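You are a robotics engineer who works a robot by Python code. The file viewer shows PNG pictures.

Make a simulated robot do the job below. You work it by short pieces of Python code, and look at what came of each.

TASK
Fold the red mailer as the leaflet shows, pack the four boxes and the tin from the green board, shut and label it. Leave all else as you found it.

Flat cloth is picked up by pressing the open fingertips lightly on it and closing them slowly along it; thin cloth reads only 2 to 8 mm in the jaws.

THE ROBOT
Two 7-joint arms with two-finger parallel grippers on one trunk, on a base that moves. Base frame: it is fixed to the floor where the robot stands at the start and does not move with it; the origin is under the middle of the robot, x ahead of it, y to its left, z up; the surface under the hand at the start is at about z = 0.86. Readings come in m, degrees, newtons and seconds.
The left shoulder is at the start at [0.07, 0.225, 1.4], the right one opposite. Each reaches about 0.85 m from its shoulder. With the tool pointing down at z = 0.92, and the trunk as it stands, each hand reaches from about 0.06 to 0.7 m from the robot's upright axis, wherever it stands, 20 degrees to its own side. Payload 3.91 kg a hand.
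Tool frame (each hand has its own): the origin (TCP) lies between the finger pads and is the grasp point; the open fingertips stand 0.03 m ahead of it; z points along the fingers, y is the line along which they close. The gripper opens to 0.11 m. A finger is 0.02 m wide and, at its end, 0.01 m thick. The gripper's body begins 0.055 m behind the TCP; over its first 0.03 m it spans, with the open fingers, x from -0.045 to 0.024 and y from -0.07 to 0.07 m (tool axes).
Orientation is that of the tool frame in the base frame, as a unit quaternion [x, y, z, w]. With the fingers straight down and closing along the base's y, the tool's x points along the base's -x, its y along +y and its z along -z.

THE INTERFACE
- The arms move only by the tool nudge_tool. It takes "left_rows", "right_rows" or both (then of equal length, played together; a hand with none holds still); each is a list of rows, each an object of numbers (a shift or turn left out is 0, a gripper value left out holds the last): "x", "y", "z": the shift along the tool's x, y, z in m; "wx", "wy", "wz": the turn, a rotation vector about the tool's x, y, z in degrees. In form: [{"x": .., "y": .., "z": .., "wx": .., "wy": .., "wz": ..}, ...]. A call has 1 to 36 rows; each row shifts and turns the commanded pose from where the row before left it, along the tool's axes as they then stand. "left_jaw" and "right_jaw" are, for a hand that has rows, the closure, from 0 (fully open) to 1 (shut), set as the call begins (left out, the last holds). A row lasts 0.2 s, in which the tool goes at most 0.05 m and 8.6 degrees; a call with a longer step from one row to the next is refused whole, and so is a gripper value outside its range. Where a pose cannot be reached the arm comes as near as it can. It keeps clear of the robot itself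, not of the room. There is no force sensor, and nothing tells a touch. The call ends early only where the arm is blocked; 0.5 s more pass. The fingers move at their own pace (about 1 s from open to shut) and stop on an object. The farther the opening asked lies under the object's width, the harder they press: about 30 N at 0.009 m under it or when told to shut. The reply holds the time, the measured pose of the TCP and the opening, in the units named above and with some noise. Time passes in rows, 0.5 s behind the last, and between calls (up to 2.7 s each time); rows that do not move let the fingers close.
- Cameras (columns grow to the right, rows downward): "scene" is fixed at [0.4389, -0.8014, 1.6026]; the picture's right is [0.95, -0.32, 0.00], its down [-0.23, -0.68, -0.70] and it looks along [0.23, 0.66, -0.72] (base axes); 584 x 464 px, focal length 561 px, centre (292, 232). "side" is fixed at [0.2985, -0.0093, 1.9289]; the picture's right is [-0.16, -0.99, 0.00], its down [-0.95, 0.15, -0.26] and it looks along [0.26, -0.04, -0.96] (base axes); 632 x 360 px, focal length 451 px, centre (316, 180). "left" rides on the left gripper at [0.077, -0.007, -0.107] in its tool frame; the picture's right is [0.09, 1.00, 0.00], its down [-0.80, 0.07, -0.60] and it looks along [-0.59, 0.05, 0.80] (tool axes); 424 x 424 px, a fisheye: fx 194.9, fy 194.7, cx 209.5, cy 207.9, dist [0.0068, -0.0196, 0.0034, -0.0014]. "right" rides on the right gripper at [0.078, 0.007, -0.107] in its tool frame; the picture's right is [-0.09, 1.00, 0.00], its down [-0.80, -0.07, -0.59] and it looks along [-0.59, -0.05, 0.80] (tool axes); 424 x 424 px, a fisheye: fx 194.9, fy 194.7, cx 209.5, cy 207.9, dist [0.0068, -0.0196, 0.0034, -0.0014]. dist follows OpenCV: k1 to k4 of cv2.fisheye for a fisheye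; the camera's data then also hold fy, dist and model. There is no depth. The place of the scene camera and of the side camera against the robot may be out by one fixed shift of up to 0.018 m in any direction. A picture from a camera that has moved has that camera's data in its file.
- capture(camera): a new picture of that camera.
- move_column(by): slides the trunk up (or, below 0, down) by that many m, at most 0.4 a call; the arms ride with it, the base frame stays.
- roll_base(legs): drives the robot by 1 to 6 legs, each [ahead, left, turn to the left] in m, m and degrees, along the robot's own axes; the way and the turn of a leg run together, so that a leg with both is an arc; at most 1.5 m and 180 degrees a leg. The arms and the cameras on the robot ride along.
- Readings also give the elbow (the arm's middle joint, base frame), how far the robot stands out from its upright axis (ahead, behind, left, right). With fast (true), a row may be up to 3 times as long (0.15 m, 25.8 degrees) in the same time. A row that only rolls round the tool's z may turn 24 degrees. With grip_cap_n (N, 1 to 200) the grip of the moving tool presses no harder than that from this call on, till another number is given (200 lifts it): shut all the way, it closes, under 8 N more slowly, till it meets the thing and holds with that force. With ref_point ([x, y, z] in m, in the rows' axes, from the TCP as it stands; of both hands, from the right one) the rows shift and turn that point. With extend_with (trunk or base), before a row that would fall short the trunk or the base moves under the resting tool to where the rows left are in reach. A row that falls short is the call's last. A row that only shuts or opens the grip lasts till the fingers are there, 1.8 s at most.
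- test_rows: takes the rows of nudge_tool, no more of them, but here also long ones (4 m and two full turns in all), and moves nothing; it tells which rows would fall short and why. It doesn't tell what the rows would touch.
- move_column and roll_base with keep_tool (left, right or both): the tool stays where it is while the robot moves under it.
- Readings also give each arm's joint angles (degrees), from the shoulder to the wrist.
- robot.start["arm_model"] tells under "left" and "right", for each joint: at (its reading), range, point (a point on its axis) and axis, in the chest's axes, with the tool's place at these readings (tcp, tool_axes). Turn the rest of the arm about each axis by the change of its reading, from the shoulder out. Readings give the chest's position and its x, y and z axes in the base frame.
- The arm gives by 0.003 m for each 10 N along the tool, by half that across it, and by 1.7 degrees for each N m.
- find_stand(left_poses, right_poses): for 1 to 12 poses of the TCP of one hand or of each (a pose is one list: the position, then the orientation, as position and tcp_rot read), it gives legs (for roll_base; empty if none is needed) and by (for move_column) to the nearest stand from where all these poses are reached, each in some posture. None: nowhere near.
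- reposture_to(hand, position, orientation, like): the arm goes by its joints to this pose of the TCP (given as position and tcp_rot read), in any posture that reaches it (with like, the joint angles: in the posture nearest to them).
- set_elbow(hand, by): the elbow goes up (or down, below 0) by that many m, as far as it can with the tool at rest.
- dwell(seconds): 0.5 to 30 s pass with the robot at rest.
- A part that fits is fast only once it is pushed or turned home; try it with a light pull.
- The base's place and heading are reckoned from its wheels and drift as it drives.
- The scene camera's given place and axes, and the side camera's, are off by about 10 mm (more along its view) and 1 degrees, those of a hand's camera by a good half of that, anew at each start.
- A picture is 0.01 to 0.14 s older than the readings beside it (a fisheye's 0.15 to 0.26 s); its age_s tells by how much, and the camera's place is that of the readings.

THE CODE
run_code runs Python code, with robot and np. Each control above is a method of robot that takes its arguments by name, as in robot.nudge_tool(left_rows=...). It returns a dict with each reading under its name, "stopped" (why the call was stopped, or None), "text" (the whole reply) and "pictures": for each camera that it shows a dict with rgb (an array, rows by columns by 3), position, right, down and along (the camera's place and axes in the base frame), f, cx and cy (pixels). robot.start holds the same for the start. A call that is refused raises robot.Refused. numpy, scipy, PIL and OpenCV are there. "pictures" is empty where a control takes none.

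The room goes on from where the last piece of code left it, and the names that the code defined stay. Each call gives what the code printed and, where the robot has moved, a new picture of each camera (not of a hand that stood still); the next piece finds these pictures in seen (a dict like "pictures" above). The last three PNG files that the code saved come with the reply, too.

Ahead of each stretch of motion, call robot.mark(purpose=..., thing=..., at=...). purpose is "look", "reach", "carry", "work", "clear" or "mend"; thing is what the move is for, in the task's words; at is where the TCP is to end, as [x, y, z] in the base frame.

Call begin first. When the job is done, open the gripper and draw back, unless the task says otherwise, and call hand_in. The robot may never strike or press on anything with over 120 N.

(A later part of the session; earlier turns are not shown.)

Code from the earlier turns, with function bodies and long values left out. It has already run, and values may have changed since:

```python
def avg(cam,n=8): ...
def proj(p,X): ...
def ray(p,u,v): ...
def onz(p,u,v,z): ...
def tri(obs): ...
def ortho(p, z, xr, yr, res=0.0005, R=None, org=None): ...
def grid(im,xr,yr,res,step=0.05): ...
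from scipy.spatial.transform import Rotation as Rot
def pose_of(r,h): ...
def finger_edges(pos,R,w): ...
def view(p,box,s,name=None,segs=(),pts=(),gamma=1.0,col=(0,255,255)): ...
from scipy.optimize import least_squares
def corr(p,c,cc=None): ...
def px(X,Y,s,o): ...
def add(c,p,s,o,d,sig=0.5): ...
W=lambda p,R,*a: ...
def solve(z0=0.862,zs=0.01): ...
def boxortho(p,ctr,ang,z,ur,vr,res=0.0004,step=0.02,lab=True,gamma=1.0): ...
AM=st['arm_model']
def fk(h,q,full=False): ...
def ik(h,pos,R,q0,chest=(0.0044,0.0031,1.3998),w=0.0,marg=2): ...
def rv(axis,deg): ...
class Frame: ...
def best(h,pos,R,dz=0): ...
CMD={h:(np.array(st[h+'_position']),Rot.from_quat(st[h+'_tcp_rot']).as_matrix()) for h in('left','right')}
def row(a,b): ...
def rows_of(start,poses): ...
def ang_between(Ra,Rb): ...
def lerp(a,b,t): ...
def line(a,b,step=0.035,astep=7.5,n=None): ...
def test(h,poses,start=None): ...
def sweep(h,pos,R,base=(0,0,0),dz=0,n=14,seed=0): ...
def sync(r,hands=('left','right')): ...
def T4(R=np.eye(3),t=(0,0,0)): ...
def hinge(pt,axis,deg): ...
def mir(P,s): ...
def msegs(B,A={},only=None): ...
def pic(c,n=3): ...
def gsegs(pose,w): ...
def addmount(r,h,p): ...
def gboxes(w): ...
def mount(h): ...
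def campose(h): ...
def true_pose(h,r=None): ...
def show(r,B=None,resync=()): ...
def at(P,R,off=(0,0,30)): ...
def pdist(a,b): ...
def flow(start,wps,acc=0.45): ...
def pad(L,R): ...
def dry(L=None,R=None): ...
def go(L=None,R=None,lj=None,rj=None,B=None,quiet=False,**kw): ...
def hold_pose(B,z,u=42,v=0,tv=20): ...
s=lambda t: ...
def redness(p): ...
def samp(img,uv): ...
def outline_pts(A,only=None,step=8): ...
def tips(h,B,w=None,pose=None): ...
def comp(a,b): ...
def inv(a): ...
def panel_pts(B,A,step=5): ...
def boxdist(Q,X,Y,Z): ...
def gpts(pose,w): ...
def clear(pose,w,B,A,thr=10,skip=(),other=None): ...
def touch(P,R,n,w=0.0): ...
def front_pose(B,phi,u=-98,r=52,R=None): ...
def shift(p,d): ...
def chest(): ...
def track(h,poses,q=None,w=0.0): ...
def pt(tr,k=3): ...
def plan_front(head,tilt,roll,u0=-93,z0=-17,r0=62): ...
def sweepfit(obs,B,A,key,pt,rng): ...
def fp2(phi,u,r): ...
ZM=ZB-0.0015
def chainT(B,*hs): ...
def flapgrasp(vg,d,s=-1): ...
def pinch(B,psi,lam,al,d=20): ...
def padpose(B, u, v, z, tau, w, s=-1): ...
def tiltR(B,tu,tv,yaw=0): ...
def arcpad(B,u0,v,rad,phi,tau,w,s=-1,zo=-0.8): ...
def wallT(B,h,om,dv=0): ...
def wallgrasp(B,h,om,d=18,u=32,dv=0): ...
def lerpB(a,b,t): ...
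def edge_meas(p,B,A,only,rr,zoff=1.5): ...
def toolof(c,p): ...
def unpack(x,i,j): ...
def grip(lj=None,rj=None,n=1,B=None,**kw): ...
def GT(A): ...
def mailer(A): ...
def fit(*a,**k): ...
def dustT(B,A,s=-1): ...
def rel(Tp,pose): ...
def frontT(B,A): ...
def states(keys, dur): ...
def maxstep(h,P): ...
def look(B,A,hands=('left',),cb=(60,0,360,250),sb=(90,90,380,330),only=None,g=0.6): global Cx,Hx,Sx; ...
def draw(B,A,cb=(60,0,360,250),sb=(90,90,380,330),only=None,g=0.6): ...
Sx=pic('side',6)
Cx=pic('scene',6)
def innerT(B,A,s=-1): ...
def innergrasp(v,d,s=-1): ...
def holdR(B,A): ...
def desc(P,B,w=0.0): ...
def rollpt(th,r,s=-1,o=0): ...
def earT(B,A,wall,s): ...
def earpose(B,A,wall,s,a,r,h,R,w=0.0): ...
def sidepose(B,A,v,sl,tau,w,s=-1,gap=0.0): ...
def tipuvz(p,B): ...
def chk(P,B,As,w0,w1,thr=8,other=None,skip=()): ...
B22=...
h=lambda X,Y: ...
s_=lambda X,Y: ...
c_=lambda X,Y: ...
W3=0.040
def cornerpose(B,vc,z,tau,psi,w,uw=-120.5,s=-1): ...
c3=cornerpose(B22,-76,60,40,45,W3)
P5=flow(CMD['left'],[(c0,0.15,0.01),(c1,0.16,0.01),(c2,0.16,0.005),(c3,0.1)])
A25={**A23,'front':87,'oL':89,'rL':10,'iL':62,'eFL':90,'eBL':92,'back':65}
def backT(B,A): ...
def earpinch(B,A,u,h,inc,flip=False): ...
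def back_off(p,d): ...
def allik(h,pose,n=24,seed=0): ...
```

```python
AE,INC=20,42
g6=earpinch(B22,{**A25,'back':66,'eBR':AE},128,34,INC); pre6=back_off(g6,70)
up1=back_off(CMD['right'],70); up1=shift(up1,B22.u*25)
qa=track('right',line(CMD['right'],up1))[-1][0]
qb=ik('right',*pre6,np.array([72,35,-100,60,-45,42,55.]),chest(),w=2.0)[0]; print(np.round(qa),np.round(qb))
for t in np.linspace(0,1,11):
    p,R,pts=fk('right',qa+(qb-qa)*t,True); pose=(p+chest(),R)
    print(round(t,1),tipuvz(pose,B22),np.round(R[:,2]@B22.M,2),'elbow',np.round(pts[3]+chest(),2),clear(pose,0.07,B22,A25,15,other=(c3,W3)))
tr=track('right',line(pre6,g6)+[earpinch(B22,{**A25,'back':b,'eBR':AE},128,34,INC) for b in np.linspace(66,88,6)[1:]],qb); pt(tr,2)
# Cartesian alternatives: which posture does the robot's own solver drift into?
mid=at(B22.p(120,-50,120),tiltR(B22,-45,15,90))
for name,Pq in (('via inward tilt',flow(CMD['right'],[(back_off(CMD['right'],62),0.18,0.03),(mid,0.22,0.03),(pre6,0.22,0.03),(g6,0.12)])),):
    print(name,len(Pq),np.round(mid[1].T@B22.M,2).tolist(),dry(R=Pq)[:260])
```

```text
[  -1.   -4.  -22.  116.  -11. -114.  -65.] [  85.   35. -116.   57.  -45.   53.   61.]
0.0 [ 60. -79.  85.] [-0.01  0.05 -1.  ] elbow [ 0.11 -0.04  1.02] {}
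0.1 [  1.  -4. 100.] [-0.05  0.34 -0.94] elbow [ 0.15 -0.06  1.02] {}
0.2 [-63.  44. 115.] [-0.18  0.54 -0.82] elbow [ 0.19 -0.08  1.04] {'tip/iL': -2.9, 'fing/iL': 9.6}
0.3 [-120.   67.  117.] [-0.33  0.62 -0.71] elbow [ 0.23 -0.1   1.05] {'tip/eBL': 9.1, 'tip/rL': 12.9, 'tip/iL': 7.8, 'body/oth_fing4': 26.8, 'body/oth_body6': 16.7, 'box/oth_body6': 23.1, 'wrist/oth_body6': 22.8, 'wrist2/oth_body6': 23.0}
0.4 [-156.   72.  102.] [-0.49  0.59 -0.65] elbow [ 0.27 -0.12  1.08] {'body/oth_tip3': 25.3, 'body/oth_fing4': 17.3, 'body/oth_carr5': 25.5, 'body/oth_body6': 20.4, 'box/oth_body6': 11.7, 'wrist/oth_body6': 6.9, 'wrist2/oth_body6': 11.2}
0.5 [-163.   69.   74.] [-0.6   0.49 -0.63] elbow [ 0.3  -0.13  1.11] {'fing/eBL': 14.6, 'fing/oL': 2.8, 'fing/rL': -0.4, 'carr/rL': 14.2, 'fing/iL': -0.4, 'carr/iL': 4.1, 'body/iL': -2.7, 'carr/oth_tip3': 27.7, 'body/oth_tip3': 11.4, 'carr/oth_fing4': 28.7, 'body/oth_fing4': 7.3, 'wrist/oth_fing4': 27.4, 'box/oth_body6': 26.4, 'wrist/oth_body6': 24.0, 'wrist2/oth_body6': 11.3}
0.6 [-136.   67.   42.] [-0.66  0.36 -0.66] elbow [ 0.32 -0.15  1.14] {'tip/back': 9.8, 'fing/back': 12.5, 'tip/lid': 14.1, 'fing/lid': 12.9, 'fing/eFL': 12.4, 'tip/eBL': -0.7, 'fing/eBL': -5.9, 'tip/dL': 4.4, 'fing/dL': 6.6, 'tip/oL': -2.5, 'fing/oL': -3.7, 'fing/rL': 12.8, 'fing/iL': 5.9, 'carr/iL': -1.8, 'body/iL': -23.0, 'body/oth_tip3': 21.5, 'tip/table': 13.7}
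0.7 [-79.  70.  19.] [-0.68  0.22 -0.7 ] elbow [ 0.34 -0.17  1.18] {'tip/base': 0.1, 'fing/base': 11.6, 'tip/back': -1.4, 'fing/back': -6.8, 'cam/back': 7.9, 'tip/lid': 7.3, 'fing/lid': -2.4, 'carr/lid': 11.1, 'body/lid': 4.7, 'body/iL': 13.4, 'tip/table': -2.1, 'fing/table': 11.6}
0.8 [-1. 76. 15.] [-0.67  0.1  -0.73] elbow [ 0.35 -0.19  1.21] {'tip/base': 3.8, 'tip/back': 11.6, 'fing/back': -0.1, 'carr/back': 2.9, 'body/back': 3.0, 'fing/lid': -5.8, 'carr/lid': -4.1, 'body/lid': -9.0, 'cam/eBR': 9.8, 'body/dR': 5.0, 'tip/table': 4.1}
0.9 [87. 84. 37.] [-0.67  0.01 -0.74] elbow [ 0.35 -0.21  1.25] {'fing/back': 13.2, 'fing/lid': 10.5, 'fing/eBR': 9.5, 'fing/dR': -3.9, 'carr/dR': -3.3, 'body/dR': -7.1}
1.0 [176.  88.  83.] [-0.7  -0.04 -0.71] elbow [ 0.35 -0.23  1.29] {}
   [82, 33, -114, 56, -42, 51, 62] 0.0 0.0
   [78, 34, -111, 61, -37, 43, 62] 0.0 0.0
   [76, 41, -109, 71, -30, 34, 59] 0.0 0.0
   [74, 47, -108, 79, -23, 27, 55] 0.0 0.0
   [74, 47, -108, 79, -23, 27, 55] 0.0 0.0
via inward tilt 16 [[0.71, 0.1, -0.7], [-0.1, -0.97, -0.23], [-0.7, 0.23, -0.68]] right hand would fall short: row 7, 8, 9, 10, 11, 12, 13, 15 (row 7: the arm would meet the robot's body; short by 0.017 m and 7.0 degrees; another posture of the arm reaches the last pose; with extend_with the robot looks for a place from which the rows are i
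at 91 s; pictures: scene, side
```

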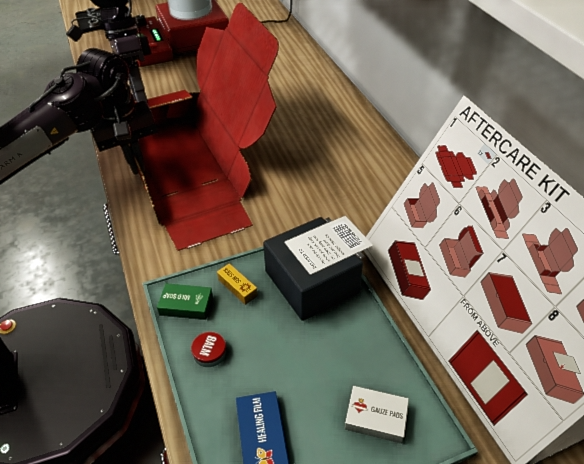

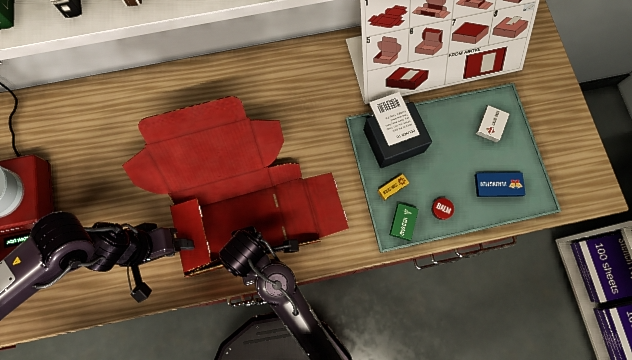

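```python
def elbow_path(h,pose,q,steps=40,dz=0.008):
    lo,hi=np.array(AM[h]['range']).T; out=[]; tp=pose[0]-chest()
    for k in range(steps):
        ze=fk(h,q,True)[2][3][2]+dz
        def f(x):
            p,Rt,pts=fk(h,x,True); return np.r_[(p-tp)*1000,Rot.from_matrix(pose[1].T@Rt).as_rotvec()*200,(pts[3][2]-ze)*100,(x-q)*0.002]
        s=least_squares(f,np.clip(q,lo+1.01,hi-1.01),bounds=(lo+1,hi-1),max_nfev=40)
        if np.abs(s.fun[:6]).max()>0.3 or abs(s.fun[6])>0.5: break
        q=s.x; out.append((fk(h,q,True)[2][3]+chest(),q))
    return out
cands={'now':CMD['right'],'a':at(B22.p(90,-55,105),tiltR(B22,-10,25,90)),'b':at(B22.p(120,-30,105),tiltR(B22,-20,30,90)),'c':at(B22.p(140,0,100),tiltR(B22,-25,25,90))}
for n,c in cands.items():
    q=track('right',line(CMD['right'],c))[-1][0]; ep=elbow_path('right',c,q)
    print(n,np.round(q).tolist(),np.round(fk('right',q,True)[2][3]+chest(),2),len(ep),[(np.round(e,2).tolist(),np.round(x).astype(int).tolist()) for e,x in ep[::10]+ep[-1:]])
```

```text
now [-2.0, -2.0, -25.0, 106.0, -15.0, -103.0, -58.0] [ 0.1  -0.05  1.02] 3 [([0.1, -0.0, 1.03], [-2, -13, -12, 102, -52, -107, -35]), ([0.11, 0.04, 1.04], [0, -22, -2, 98, -75, -112, -22])]
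a [-16.0, -8.0, -10.0, 129.0, -18.0, -90.0, -73.0] [ 0.03 -0.03  1.03] 2 [([0.05, 0.02, 1.04], [-13, -18, 1, 127, -52, -92, -53]), ([0.06, 0.04, 1.04], [-11, -22, 5, 126, -65, -93, -46])]
b [-7.0, -22.0, -6.0, 124.0, 58.0, -90.0, -157.0] [0.08 0.04 1.04] 0 []
c [3.0, -22.0, 5.0, 115.0, 48.0, -100.0, -150.0] [0.13 0.04 1.04] 0 []
at 91 s; pictures: none, as the robot has not moved
```

```python
PPs=np.vstack(list(panel_pts(B22,A25,8).values())); oth=np.vstack([g for n,g in gpts(c3,W3)])
def minclear(pose,w,PP=PPs,O=oth):
    Q=(np.vstack([PP,O])-pose[0])@pose[1]*1000
    return min(boxdist(Q,X,Y,Z).min() for n,X,Y,Z in gboxes(w))
def jpath(h,qa,qb,n=11):
    out=[]
    for t in np.linspace(0,1,n):
        p,R=fk(h,qa+(qb-qa)*t); out.append((p+chest(),R))
    return out
res=[]
for su,sv,sz,stu,stv in ((45,-80,95,0,5),(60,-75,105,0,20),(80,-70,110,5,30)):
    s0=at(B22.p(su,sv,sz),tiltR(B22,stu,stv,90)); qa=track('right',line(CMD['right'],s0))[-1][0]
    for eu,ev,ez,etu,etv in ((150,-20,125,-25,30),(170,0,125,-30,25),(170,-30,135,-15,35),(190,20,125,-35,15)):
        e0=at(B22.p(eu,ev,ez),tiltR(B22,etu,etv,90))
        for seed in ([10,30,-35,110,-60,-30,0],[30,50,-60,105,-55,-10,30],[55,55,-90,95,-40,10,50]):
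            qb,e,er=ik('right',*e0,np.array(seed,float),chest(),w=0.0)
            if e>0.5: continue
            J=jpath('right',qa,qb); mc=min(minclear(p,0.07) for p in J[1:]); L=sum(np.linalg.norm(J[i+1][0]-J[i][0]) for i in range(10))
            tr=track('right',line(e0,pre6)+line(pre6,g6),qb)
            res.append((round(mc),round(L,3),(su,sv,sz,stu,stv),(eu,ev,ez,etu,etv),np.round(qb).astype(int).tolist(),np.round(tr[-1][0]).astype(int).tolist(),round(max(t[1] for t in tr),1)))
for r_ in sorted(res,key=lambda t:t[1])[:24]: print(r_)
```

```text
(24, np.float64(0.13), (80, -70, 110, 5, 30), (170, -30, 135, -15, 35), [5, 51, -13, 129, -66, -39, 18], [65, 23, -73, 35, -76, 26, 30], np.float64(0.0))
(21, np.float64(0.131), (80, -70, 110, 5, 30), (150, -20, 125, -25, 30), [9, 48, -14, 121, -68, -27, 17], [65, 23, -73, 35, -76, 26, 30], np.float64(0.0))
(23, np.float64(0.148), (80, -70, 110, 5, 30), (150, -20, 125, -25, 30), [34, 69, -50, 123, -47, -18, 27], [66, 24, -78, 37, -74, 30, 33], np.float64(0.0))
(26, np.float64(0.148), (80, -70, 110, 5, 30), (170, -30, 135, -15, 35), [35, 72, -51, 130, -47, -31, 28], [65, 23, -73, 35, -76, 26, 30], np.float64(0.0))
(24, np.float64(0.154), (60, -75, 105, 0, 20), (170, -30, 135, -15, 35), [5, 51, -13, 129, -66, -39, 18], [65, 23, -73, 35, -76, 26, 30], np.float64(0.0))
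(22, np.float64(0.155), (60, -75, 105, 0, 20), (150, -20, 125, -25, 30), [9, 48, -14, 121, -68, -27, 17], [65, 23, -73, 35, -76, 26, 30], np.float64(0.0))
(18, np.float64(0.172), (80, -70, 110, 5, 30), (170, 0, 125, -30, 25), [16, 48, -14, 111, -73, -17, 16], [65, 23, -73, 35, -76, 26, 30], np.float64(0.0))
(20, np.float64(0.187), (80, -70, 110, 5, 30), (170, 0, 125, -30, 25), [37, 67, -49, 114, -52, -6, 25], [65, 24, -76, 36, -75, 28, 31], np.float64(0.0))
(32, np.float64(0.191), (80, -70, 110, 5, 30), (170, -30, 135, -15, 35), [65, 75, -85, 131, -40, -29, 32], [70, 27, -91, 44, -64, 38, 42], np.float64(0.0))
(31, np.float64(0.192), (60, -75, 105, 0, 20), (170, -30, 135, -15, 35), [35, 72, -51, 130, -47, -31, 28], [65, 23, -73, 35, -76, 26, 30], np.float64(0.0))
(28, np.float64(0.193), (60, -75, 105, 0, 20), (150, -20, 125, -25, 30), [34, 69, -50, 123, -47, -18, 27], [66, 24, -78, 37, -74, 30, 33], np.float64(0.0))
(16, np.float64(0.194), (45, -80, 95, 0, 5), (150, -20, 125, -25, 30), [9, 48, -14, 121, -68, -27, 17], [65, 23, -73, 35, -76, 26, 30], np.float64(0.0))
(17, np.float64(0.194), (45, -80, 95, 0, 5), (170, -30, 135, -15, 35), [5, 51, -13, 129, -66, -39, 18], [65, 23, -73, 35, -76, 26, 30], np.float64(0.0))
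(18, np.float64(0.195), (60, -75, 105, 0, 20), (170, 0, 125, -30, 25), [16, 48, -14, 111, -73, -17, 16], [65, 23, -73, 35, -76, 26, 30], np.float64(0.0))
(30, np.float64(0.195), (80, -70, 110, 5, 30), (150, -20, 125, -25, 30), [64, 73, -85, 124, -37, -15, 32], [71, 28, -96, 47, -59, 41, 47], np.float64(0.0))
(13, np.float64(0.228), (45, -80, 95, 0, 5), (170, 0, 125, -30, 25), [16, 48, -14, 111, -73, -17, 16], [65, 23, -73, 35, -76, 26, 30], np.float64(0.0))
(25, np.float64(0.23), (60, -75, 105, 0, 20), (170, 0, 125, -30, 25), [37, 67, -49, 114, -52, -6, 25], [65, 24, -76, 36, -75, 28, 31], np.float64(0.0))
(16, np.float64(0.231), (80, -70, 110, 5, 30), (190, 20, 125, -35, 15), [31, 47, -23, 94, -82, -6, 14], [65, 23, -73, 35, -76, 26, 30], np.float64(0.0))
(27, np.float64(0.233), (80, -70, 110, 5, 30), (170, 0, 125, -30, 25), [66, 72, -84, 115, -41, -2, 31], [70, 27, -92, 45, -62, 39, 44], np.float64(0.0))
(24, np.float64(0.234), (45, -80, 95, 0, 5), (150, -20, 125, -25, 30), [34, 69, -50, 123, -47, -18, 27], [66, 24, -78, 37, -74, 30, 33], np.float64(0.0))
(27, np.float64(0.235), (45, -80, 95, 0, 5), (170, -30, 135, -15, 35), [35, 72, -51, 130, -47, -31, 28], [65, 23, -73, 35, -76, 26, 30], np.float64(0.0))
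(17, np.float64(0.246), (80, -70, 110, 5, 30), (190, 20, 125, -35, 15), [46, 60, -50, 97, -66, 6, 21], [65, 23, -73, 35, -76, 26, 30], np.float64(0.0))
(16, np.float64(0.258), (60, -75, 105, 0, 20), (190, 20, 125, -35, 15), [31, 47, -23, 94, -82, -6, 14], [65, 23, -73, 35, -76, 26, 30], np.float64(0.0))
(43, np.float64(0.264), (60, -75, 105, 0, 20), (170, -30, 135, -15, 35), [65, 75, -85, 131, -40, -29, 32], [70, 27, -91, 44, -64, 38, 42], np.float64(0.0))
at 91 s; pictures: none, as the robot has not moved
```

```python
robot.mark(purpose='mend',thing='left side wall of the red mailer (hold it and the front wall at their corner)',at=[float(x) for x in c3[0]])
r=go(L=P5,B=B22)
look(B22,A25,cb=(100,40,260,170),sb=(120,150,280,310),g=0.5)
print(tips('left',B22).round(1))
```

```text
left pos [0.4047 0.2731 0.9565] ('box', [-127.7, -78.9, 95.5]) err [-3.4 -0.1 -0.3] rot [0.  0.3 0.3] w 0.0409 q [41.7, 71.4, -83.3, 133.8, -18.4, -37.3, 163.6]
right pos [0.4207 0.1095 0.9084] ('box', [36.7, -79.7, 47.4]) err [ 1.5 -2.2  2.7] rot [ 0.2 -0.3  0.6] w 0.0028 q [-3.5, -1.3, -25.8, 108.6, -15.0, -103.5, -57.5]
t 93.9 chest [0.0329, 0.1537, 1.3191] base [0.0292, 0.1535, -0.1]
[[-105.4  -42.1   91.4]
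 [ -91.2  -56.2   91.3]
 [-110.2  -47.    85.6]
 [ -96.   -61.1   85.6]
 [-132.4  -69.2   59.5]
 [-118.2  -83.3   59.4]
 [-137.3  -74.1   53.7]
 [-123.1  -88.2   53.6]]
at 94 s; pictures: scene, left, side, a.png, b.png, c.png
```

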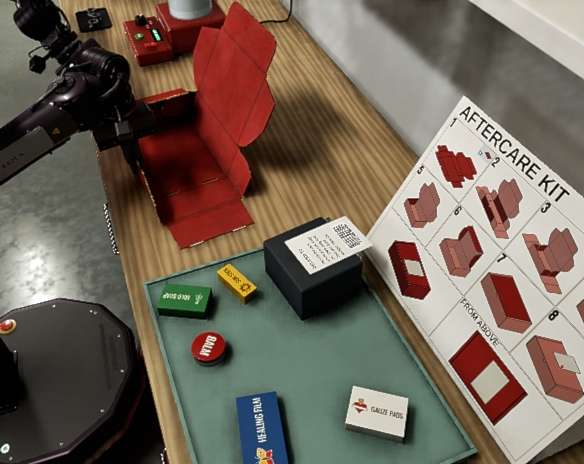

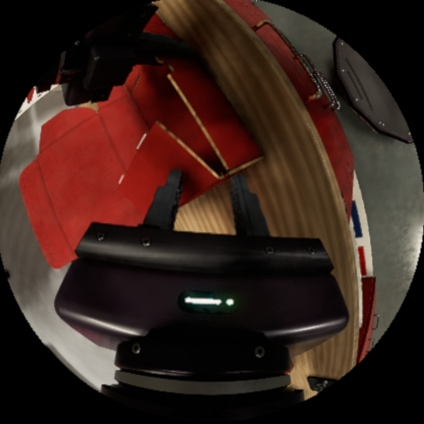

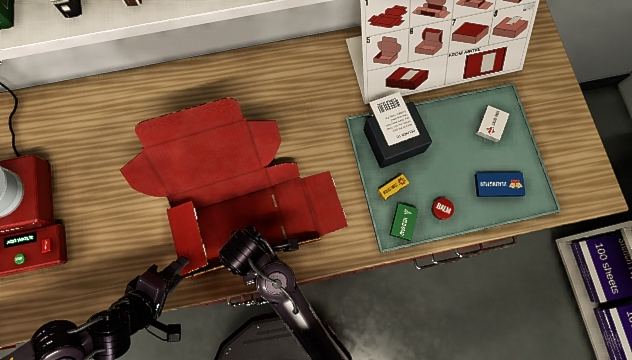

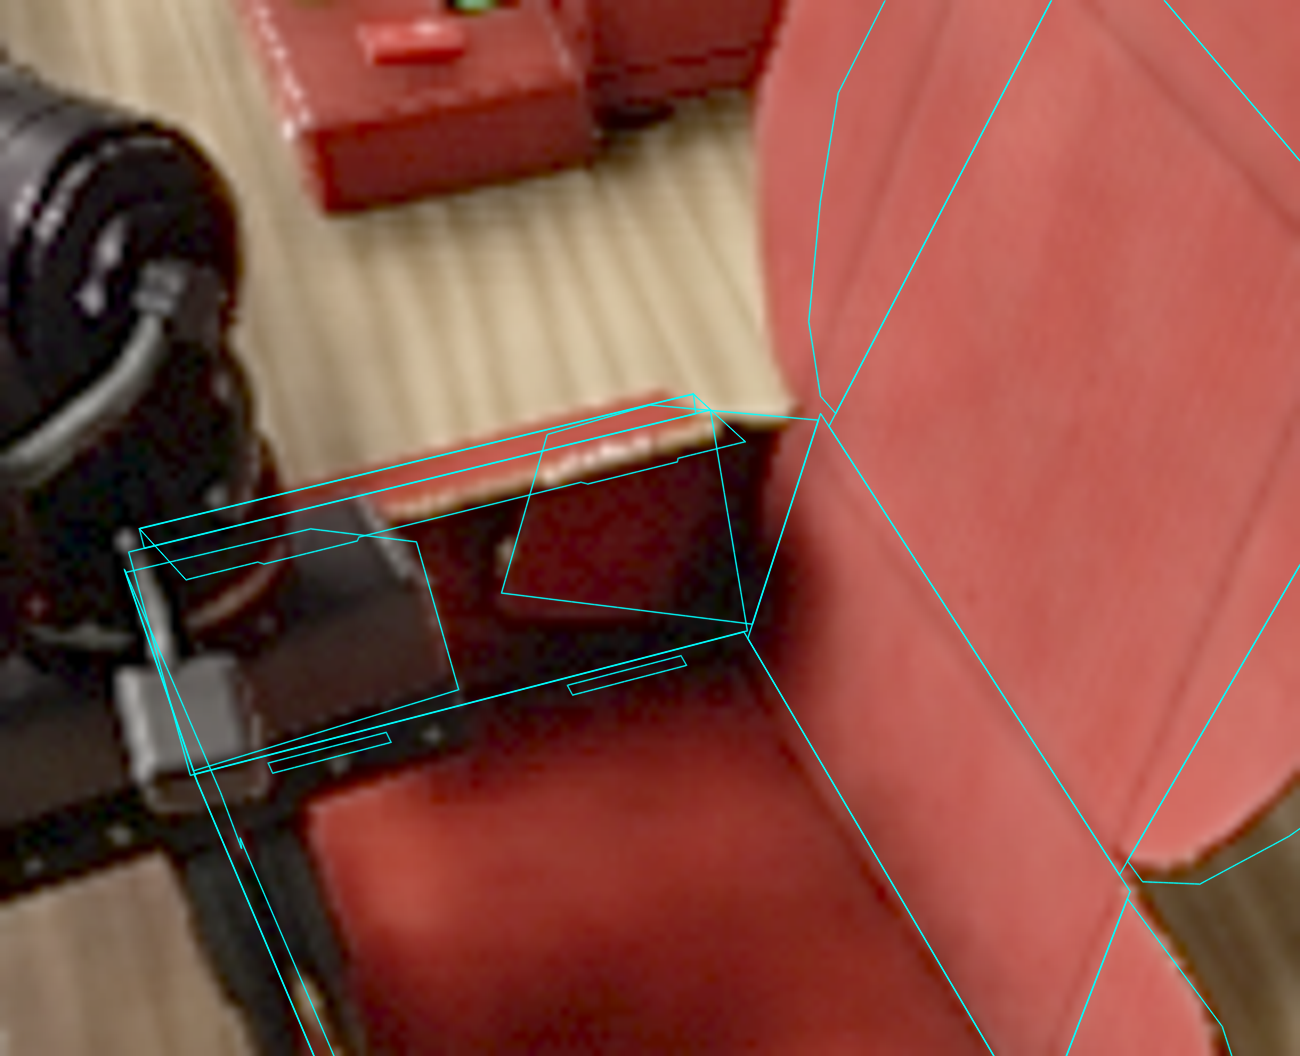

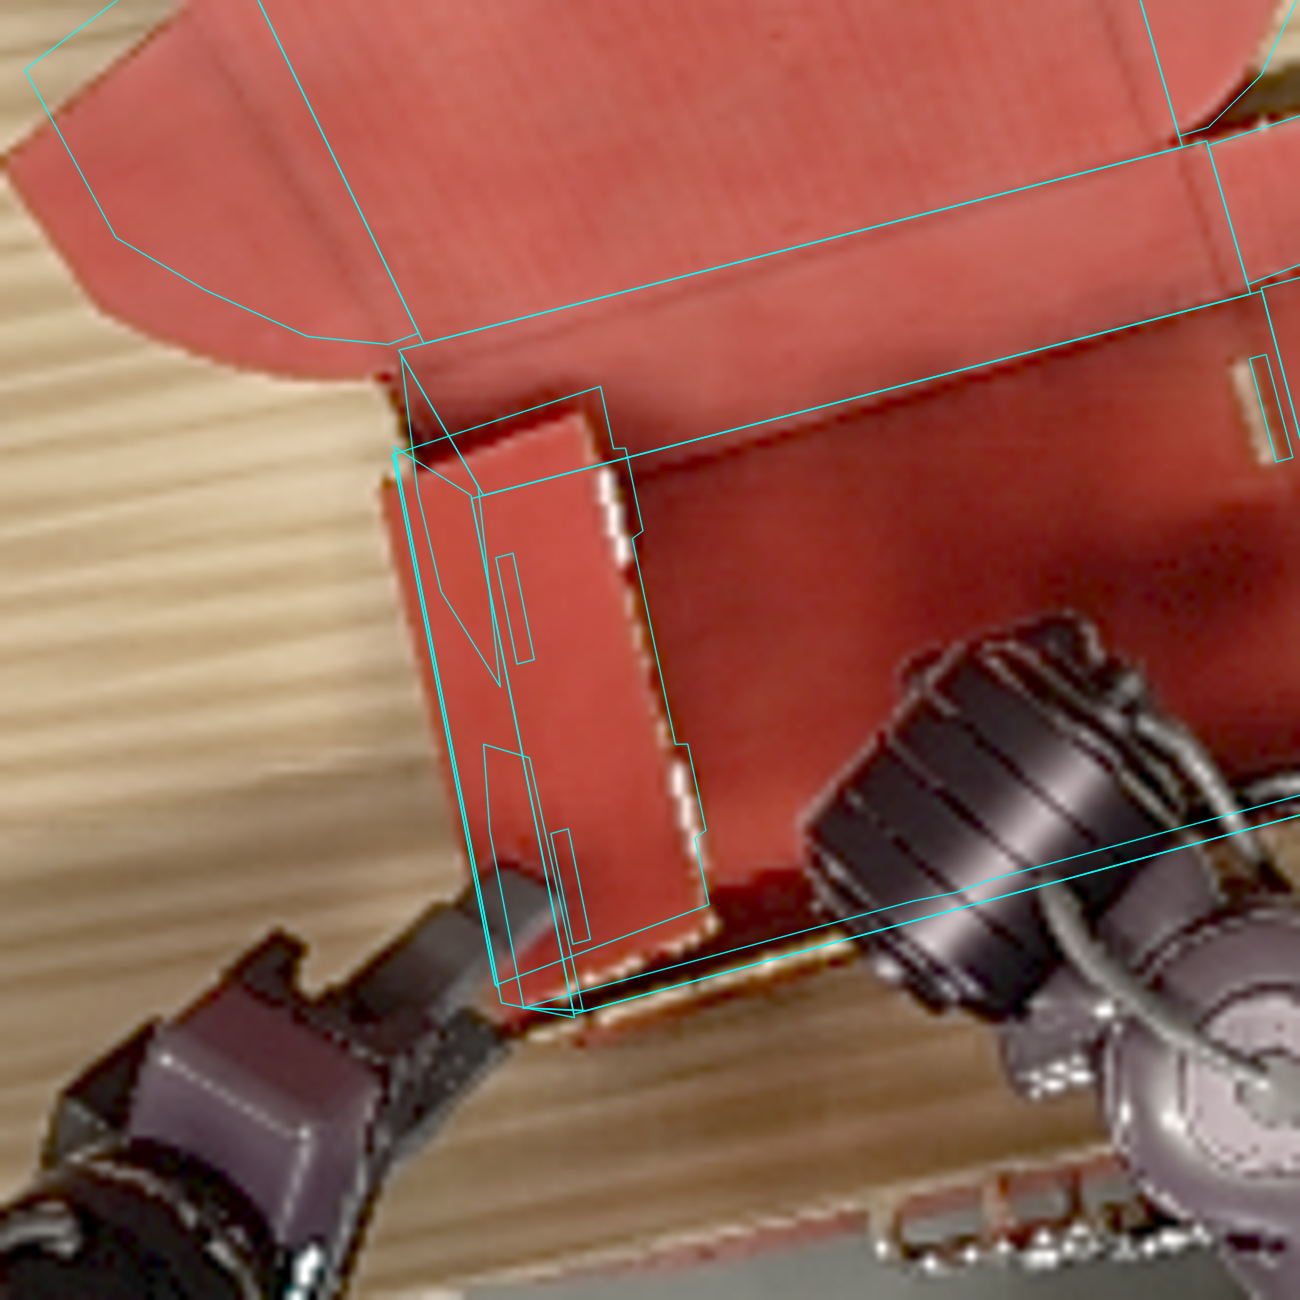

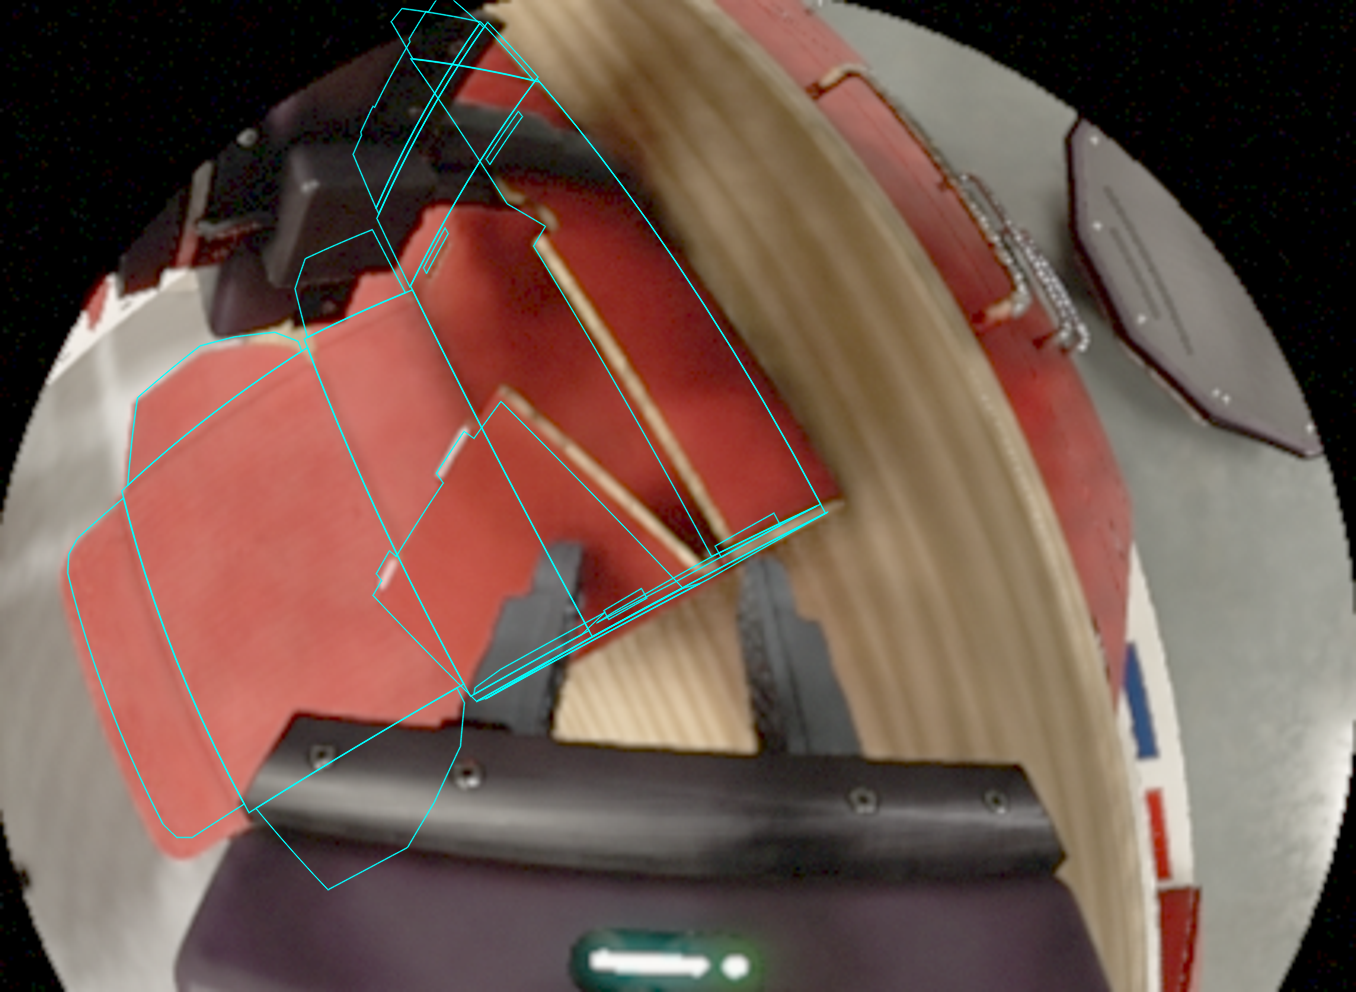

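```python
B0=Frame(0.4935,0.1595,8.8,ZM)
B26,A26=fit([Sx,Cx],B0,{**A25,'back':69},free=['back','lid','dL','dR','tuck','eBR','iL'],only=['base','back','lid','tuck','dL','dR','eBR','oR','rR','iR','iL'])
H=Hx['left']; sg=msegs(B26,A26)
view(H,(160,110,290,220),10,'a.png',sg,gamma=0.45); view(Cx,(120,70,220,150),13,'b.png',sg,gamma=0.4); view(Sx,(140,180,250,300),11,'c.png',sg,gamma=0.45)
print(tips('left',B26).round(1)); print(tips('right',B26).round(1))
```

```text
fit [492.47 156.36   8.07] {'back': np.float64(66.2), 'lid': np.float64(-5.1), 'dL': np.float64(12.6), 'dR': np.float64(-1.7), 'tuck': np.float64(4.2), 'eBR': np.float64(-6.9), 'iL': np.float64(58.5)} n [191, 144] med 0.37
[[-104.2  -34.6   91.4]
 [ -90.6  -49.2   91.3]
 [-109.3  -39.3   85.6]
 [ -95.6  -53.9   85.6]
 [-132.3  -60.7   59.5]
 [-118.7  -75.3   59.4]
 [-137.4  -65.4   53.7]
 [-123.7  -80.    53.6]]
[[ 26.4 -65.6  18. ]
 [ 46.4 -65.8  18. ]
 [ 26.3 -74.6  17.6]
 [ 46.3 -74.8  17.5]
 [ 26.3 -77.4  17.4]
 [ 46.3 -77.6  17.4]
 [ 26.2 -86.4  17. ]
 [ 46.2 -86.6  16.9]]
at 94 s; pictures: a.png, b.png, c.png
```

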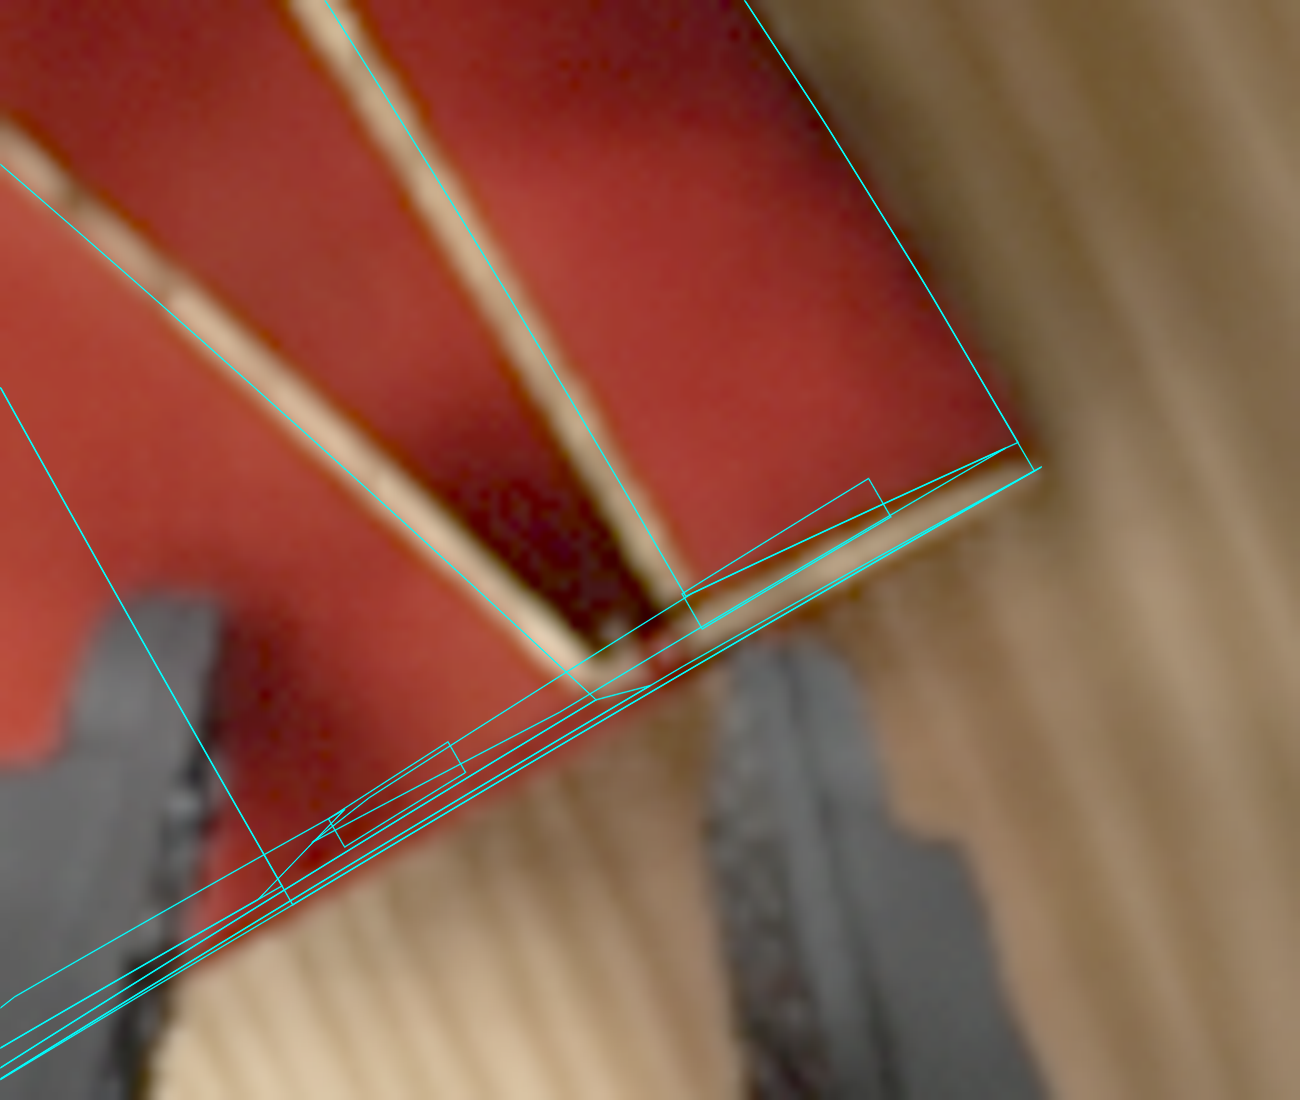

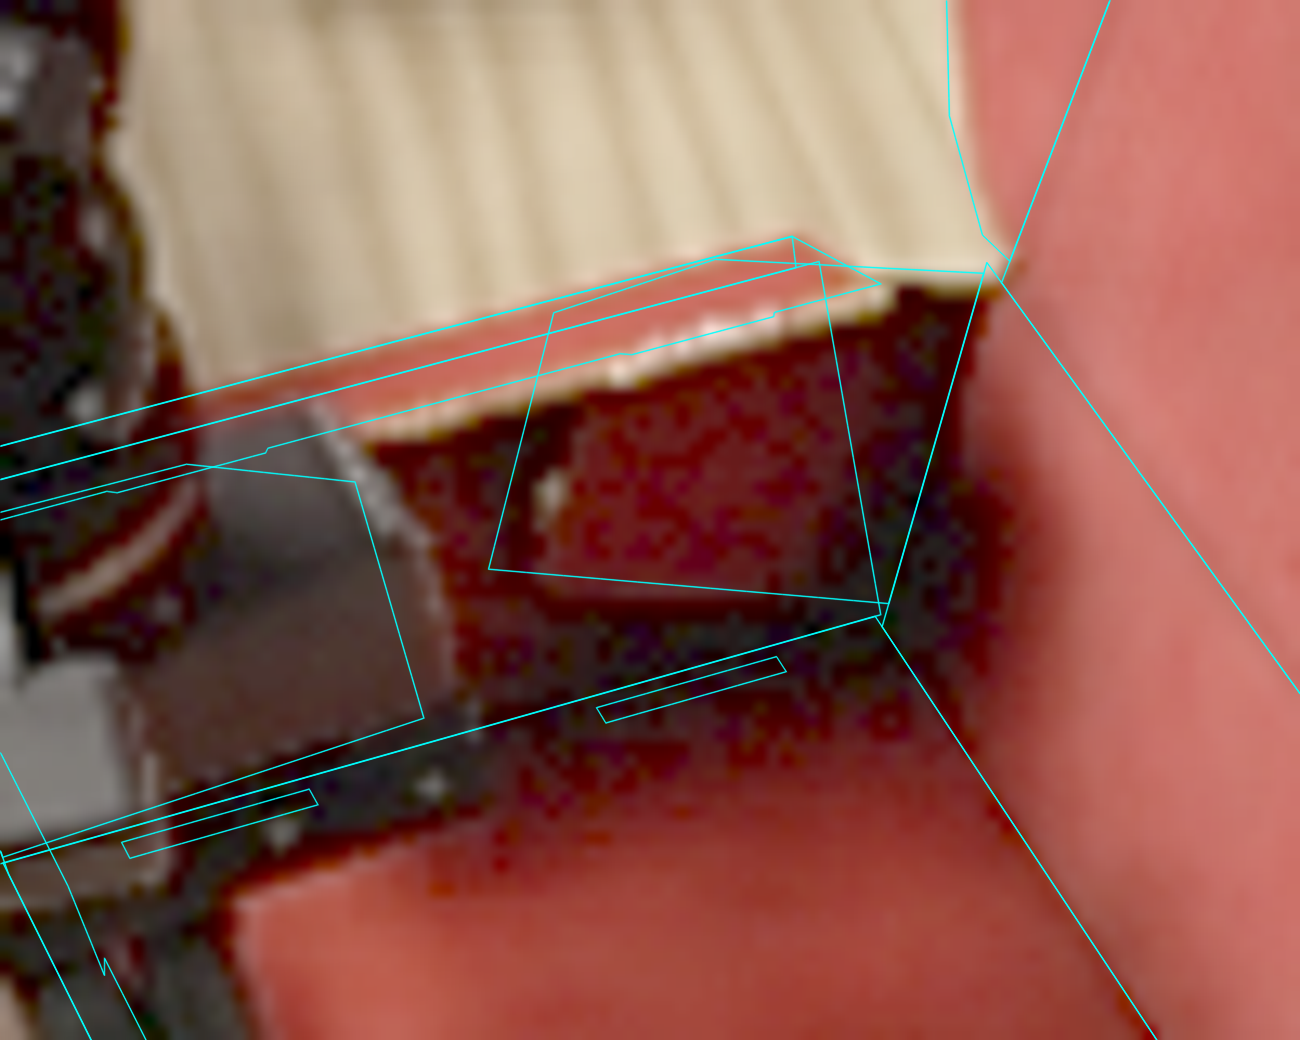

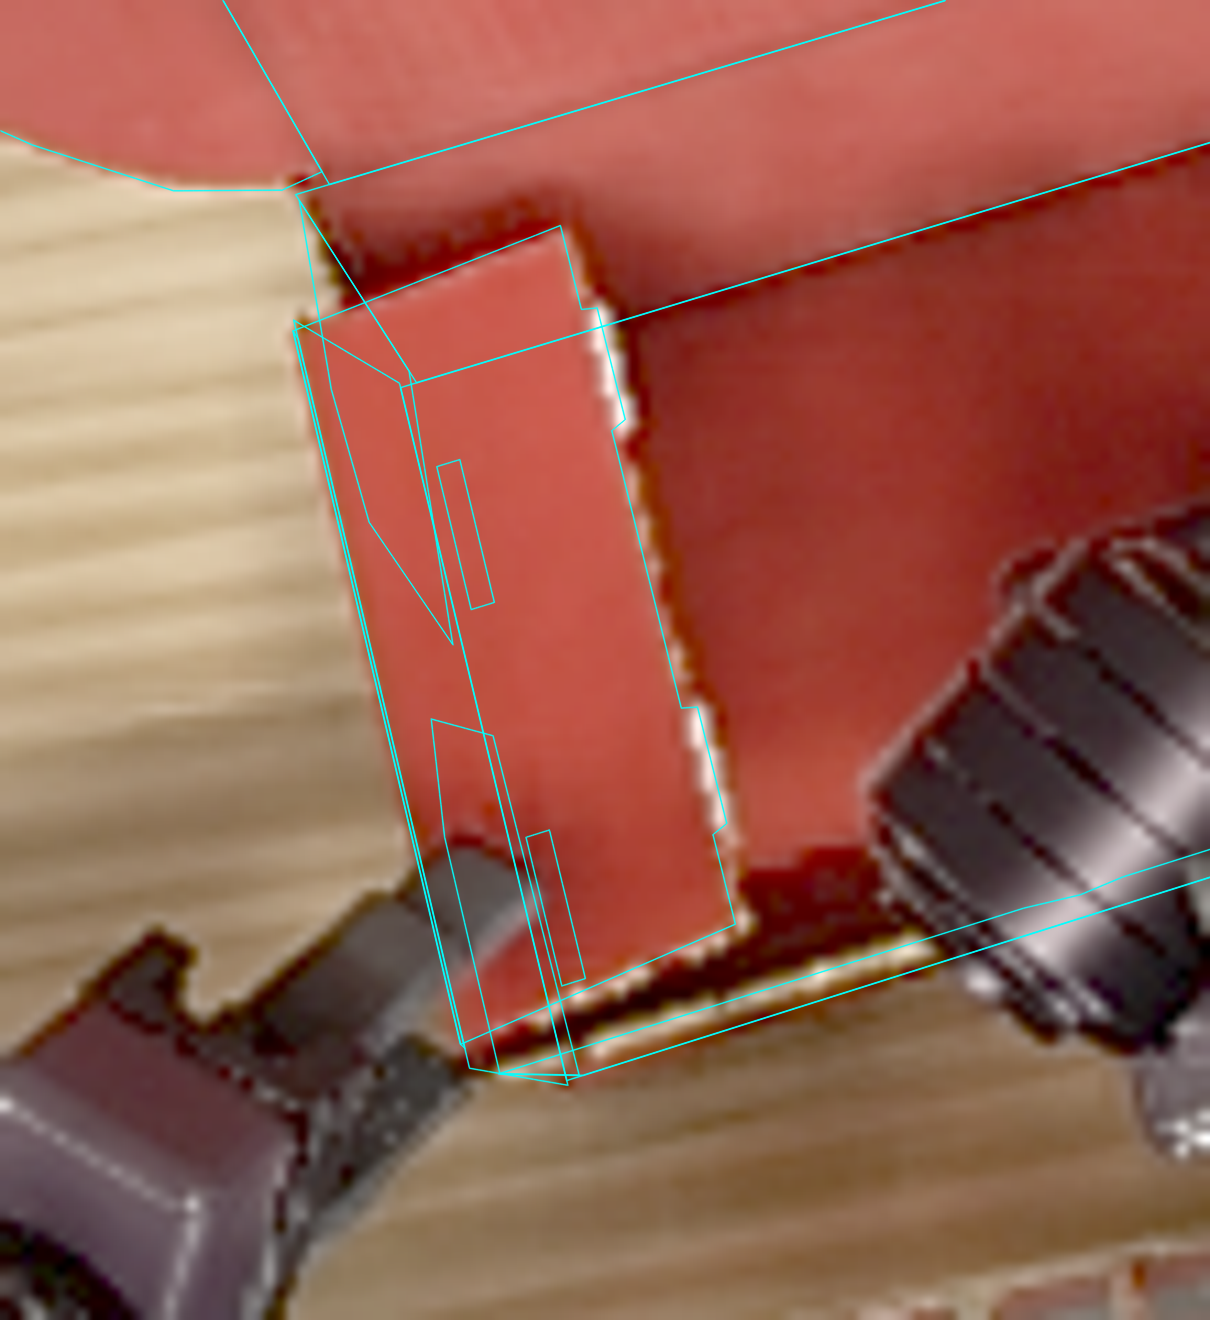

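```python
c=CMD['left']; D=lambda B,u,v,z:B.M@np.array([u,v,z],float)
P=flow(c,[(shift(c,D(B26,-1.5,-6,1.5)),0.04,0.002),(shift(c,D(B26,7,-13,1.5)),0.04)])
r=go(L=P,B=B26)
look(B26,A26,cb=(100,40,260,170),sb=(120,150,280,310),g=0.5)
B27,A27=fit([Sx,Cx],B26,A26,free=['back','lid','dL','dR','tuck','eBR','iL'],only=['base','back','lid','tuck','dL','dR','eBR','oR','rR','iR','iL'])
H=Hx['left']; sg=msegs(B27,A27)
view(H,(160,110,290,220),10,'a.png',sg,gamma=0.45); view(Cx,(120,70,220,150),13,'b.png',sg,gamma=0.4); view(Sx,(140,180,250,300),11,'c.png',sg,gamma=0.45)
print(tips('left',B27).round(1))
```

```text
left pos [0.3928 0.2613 0.9588] ('box', [-117.9, -84.0, 97.8]) err [-0.4 -0.5  0.4] rot [-0.1 -0.3  0.1] w 0.0404 q [40.6, 70.7, -83.8, 135.5, -16.7, -39.3, 162.7]
right pos [0.4217 0.1101 0.9083] ('box', [35.9, -76.6, 47.3]) err [ 1.  -1.2  2.5] rot [ 0.3 -0.3  0.5] w 0.0028 q [-3.4, -1.2, -26.1, 108.6, -15.0, -103.4, -57.1]
t 94.8 chest [0.0325, 0.1529, 1.3193] base [0.0293, 0.1534, -0.1]
fit [493.74 157.15   7.8 ] {'back': np.float64(66.9), 'lid': np.float64(-5.2), 'dL': np.float64(13.8), 'dR': np.float64(-2.6), 'tuck': np.float64(4.3), 'eBR': np.float64(-6.4), 'iL': np.float64(59.6)} n [187, 148] med 0.43
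[[ -93.3  -50.1   93.6]
 [ -79.7  -64.7   93.7]
 [ -98.3  -54.9   87.8]
 [ -84.7  -69.4   87.9]
 [-120.8  -76.1   61.8]
 [-107.1  -90.7   61.9]
 [-125.8  -80.8   56. ]
 [-112.1  -95.4   56.1]]
at 95 s; pictures: scene, left, side, a.png, b.png, c.png
```

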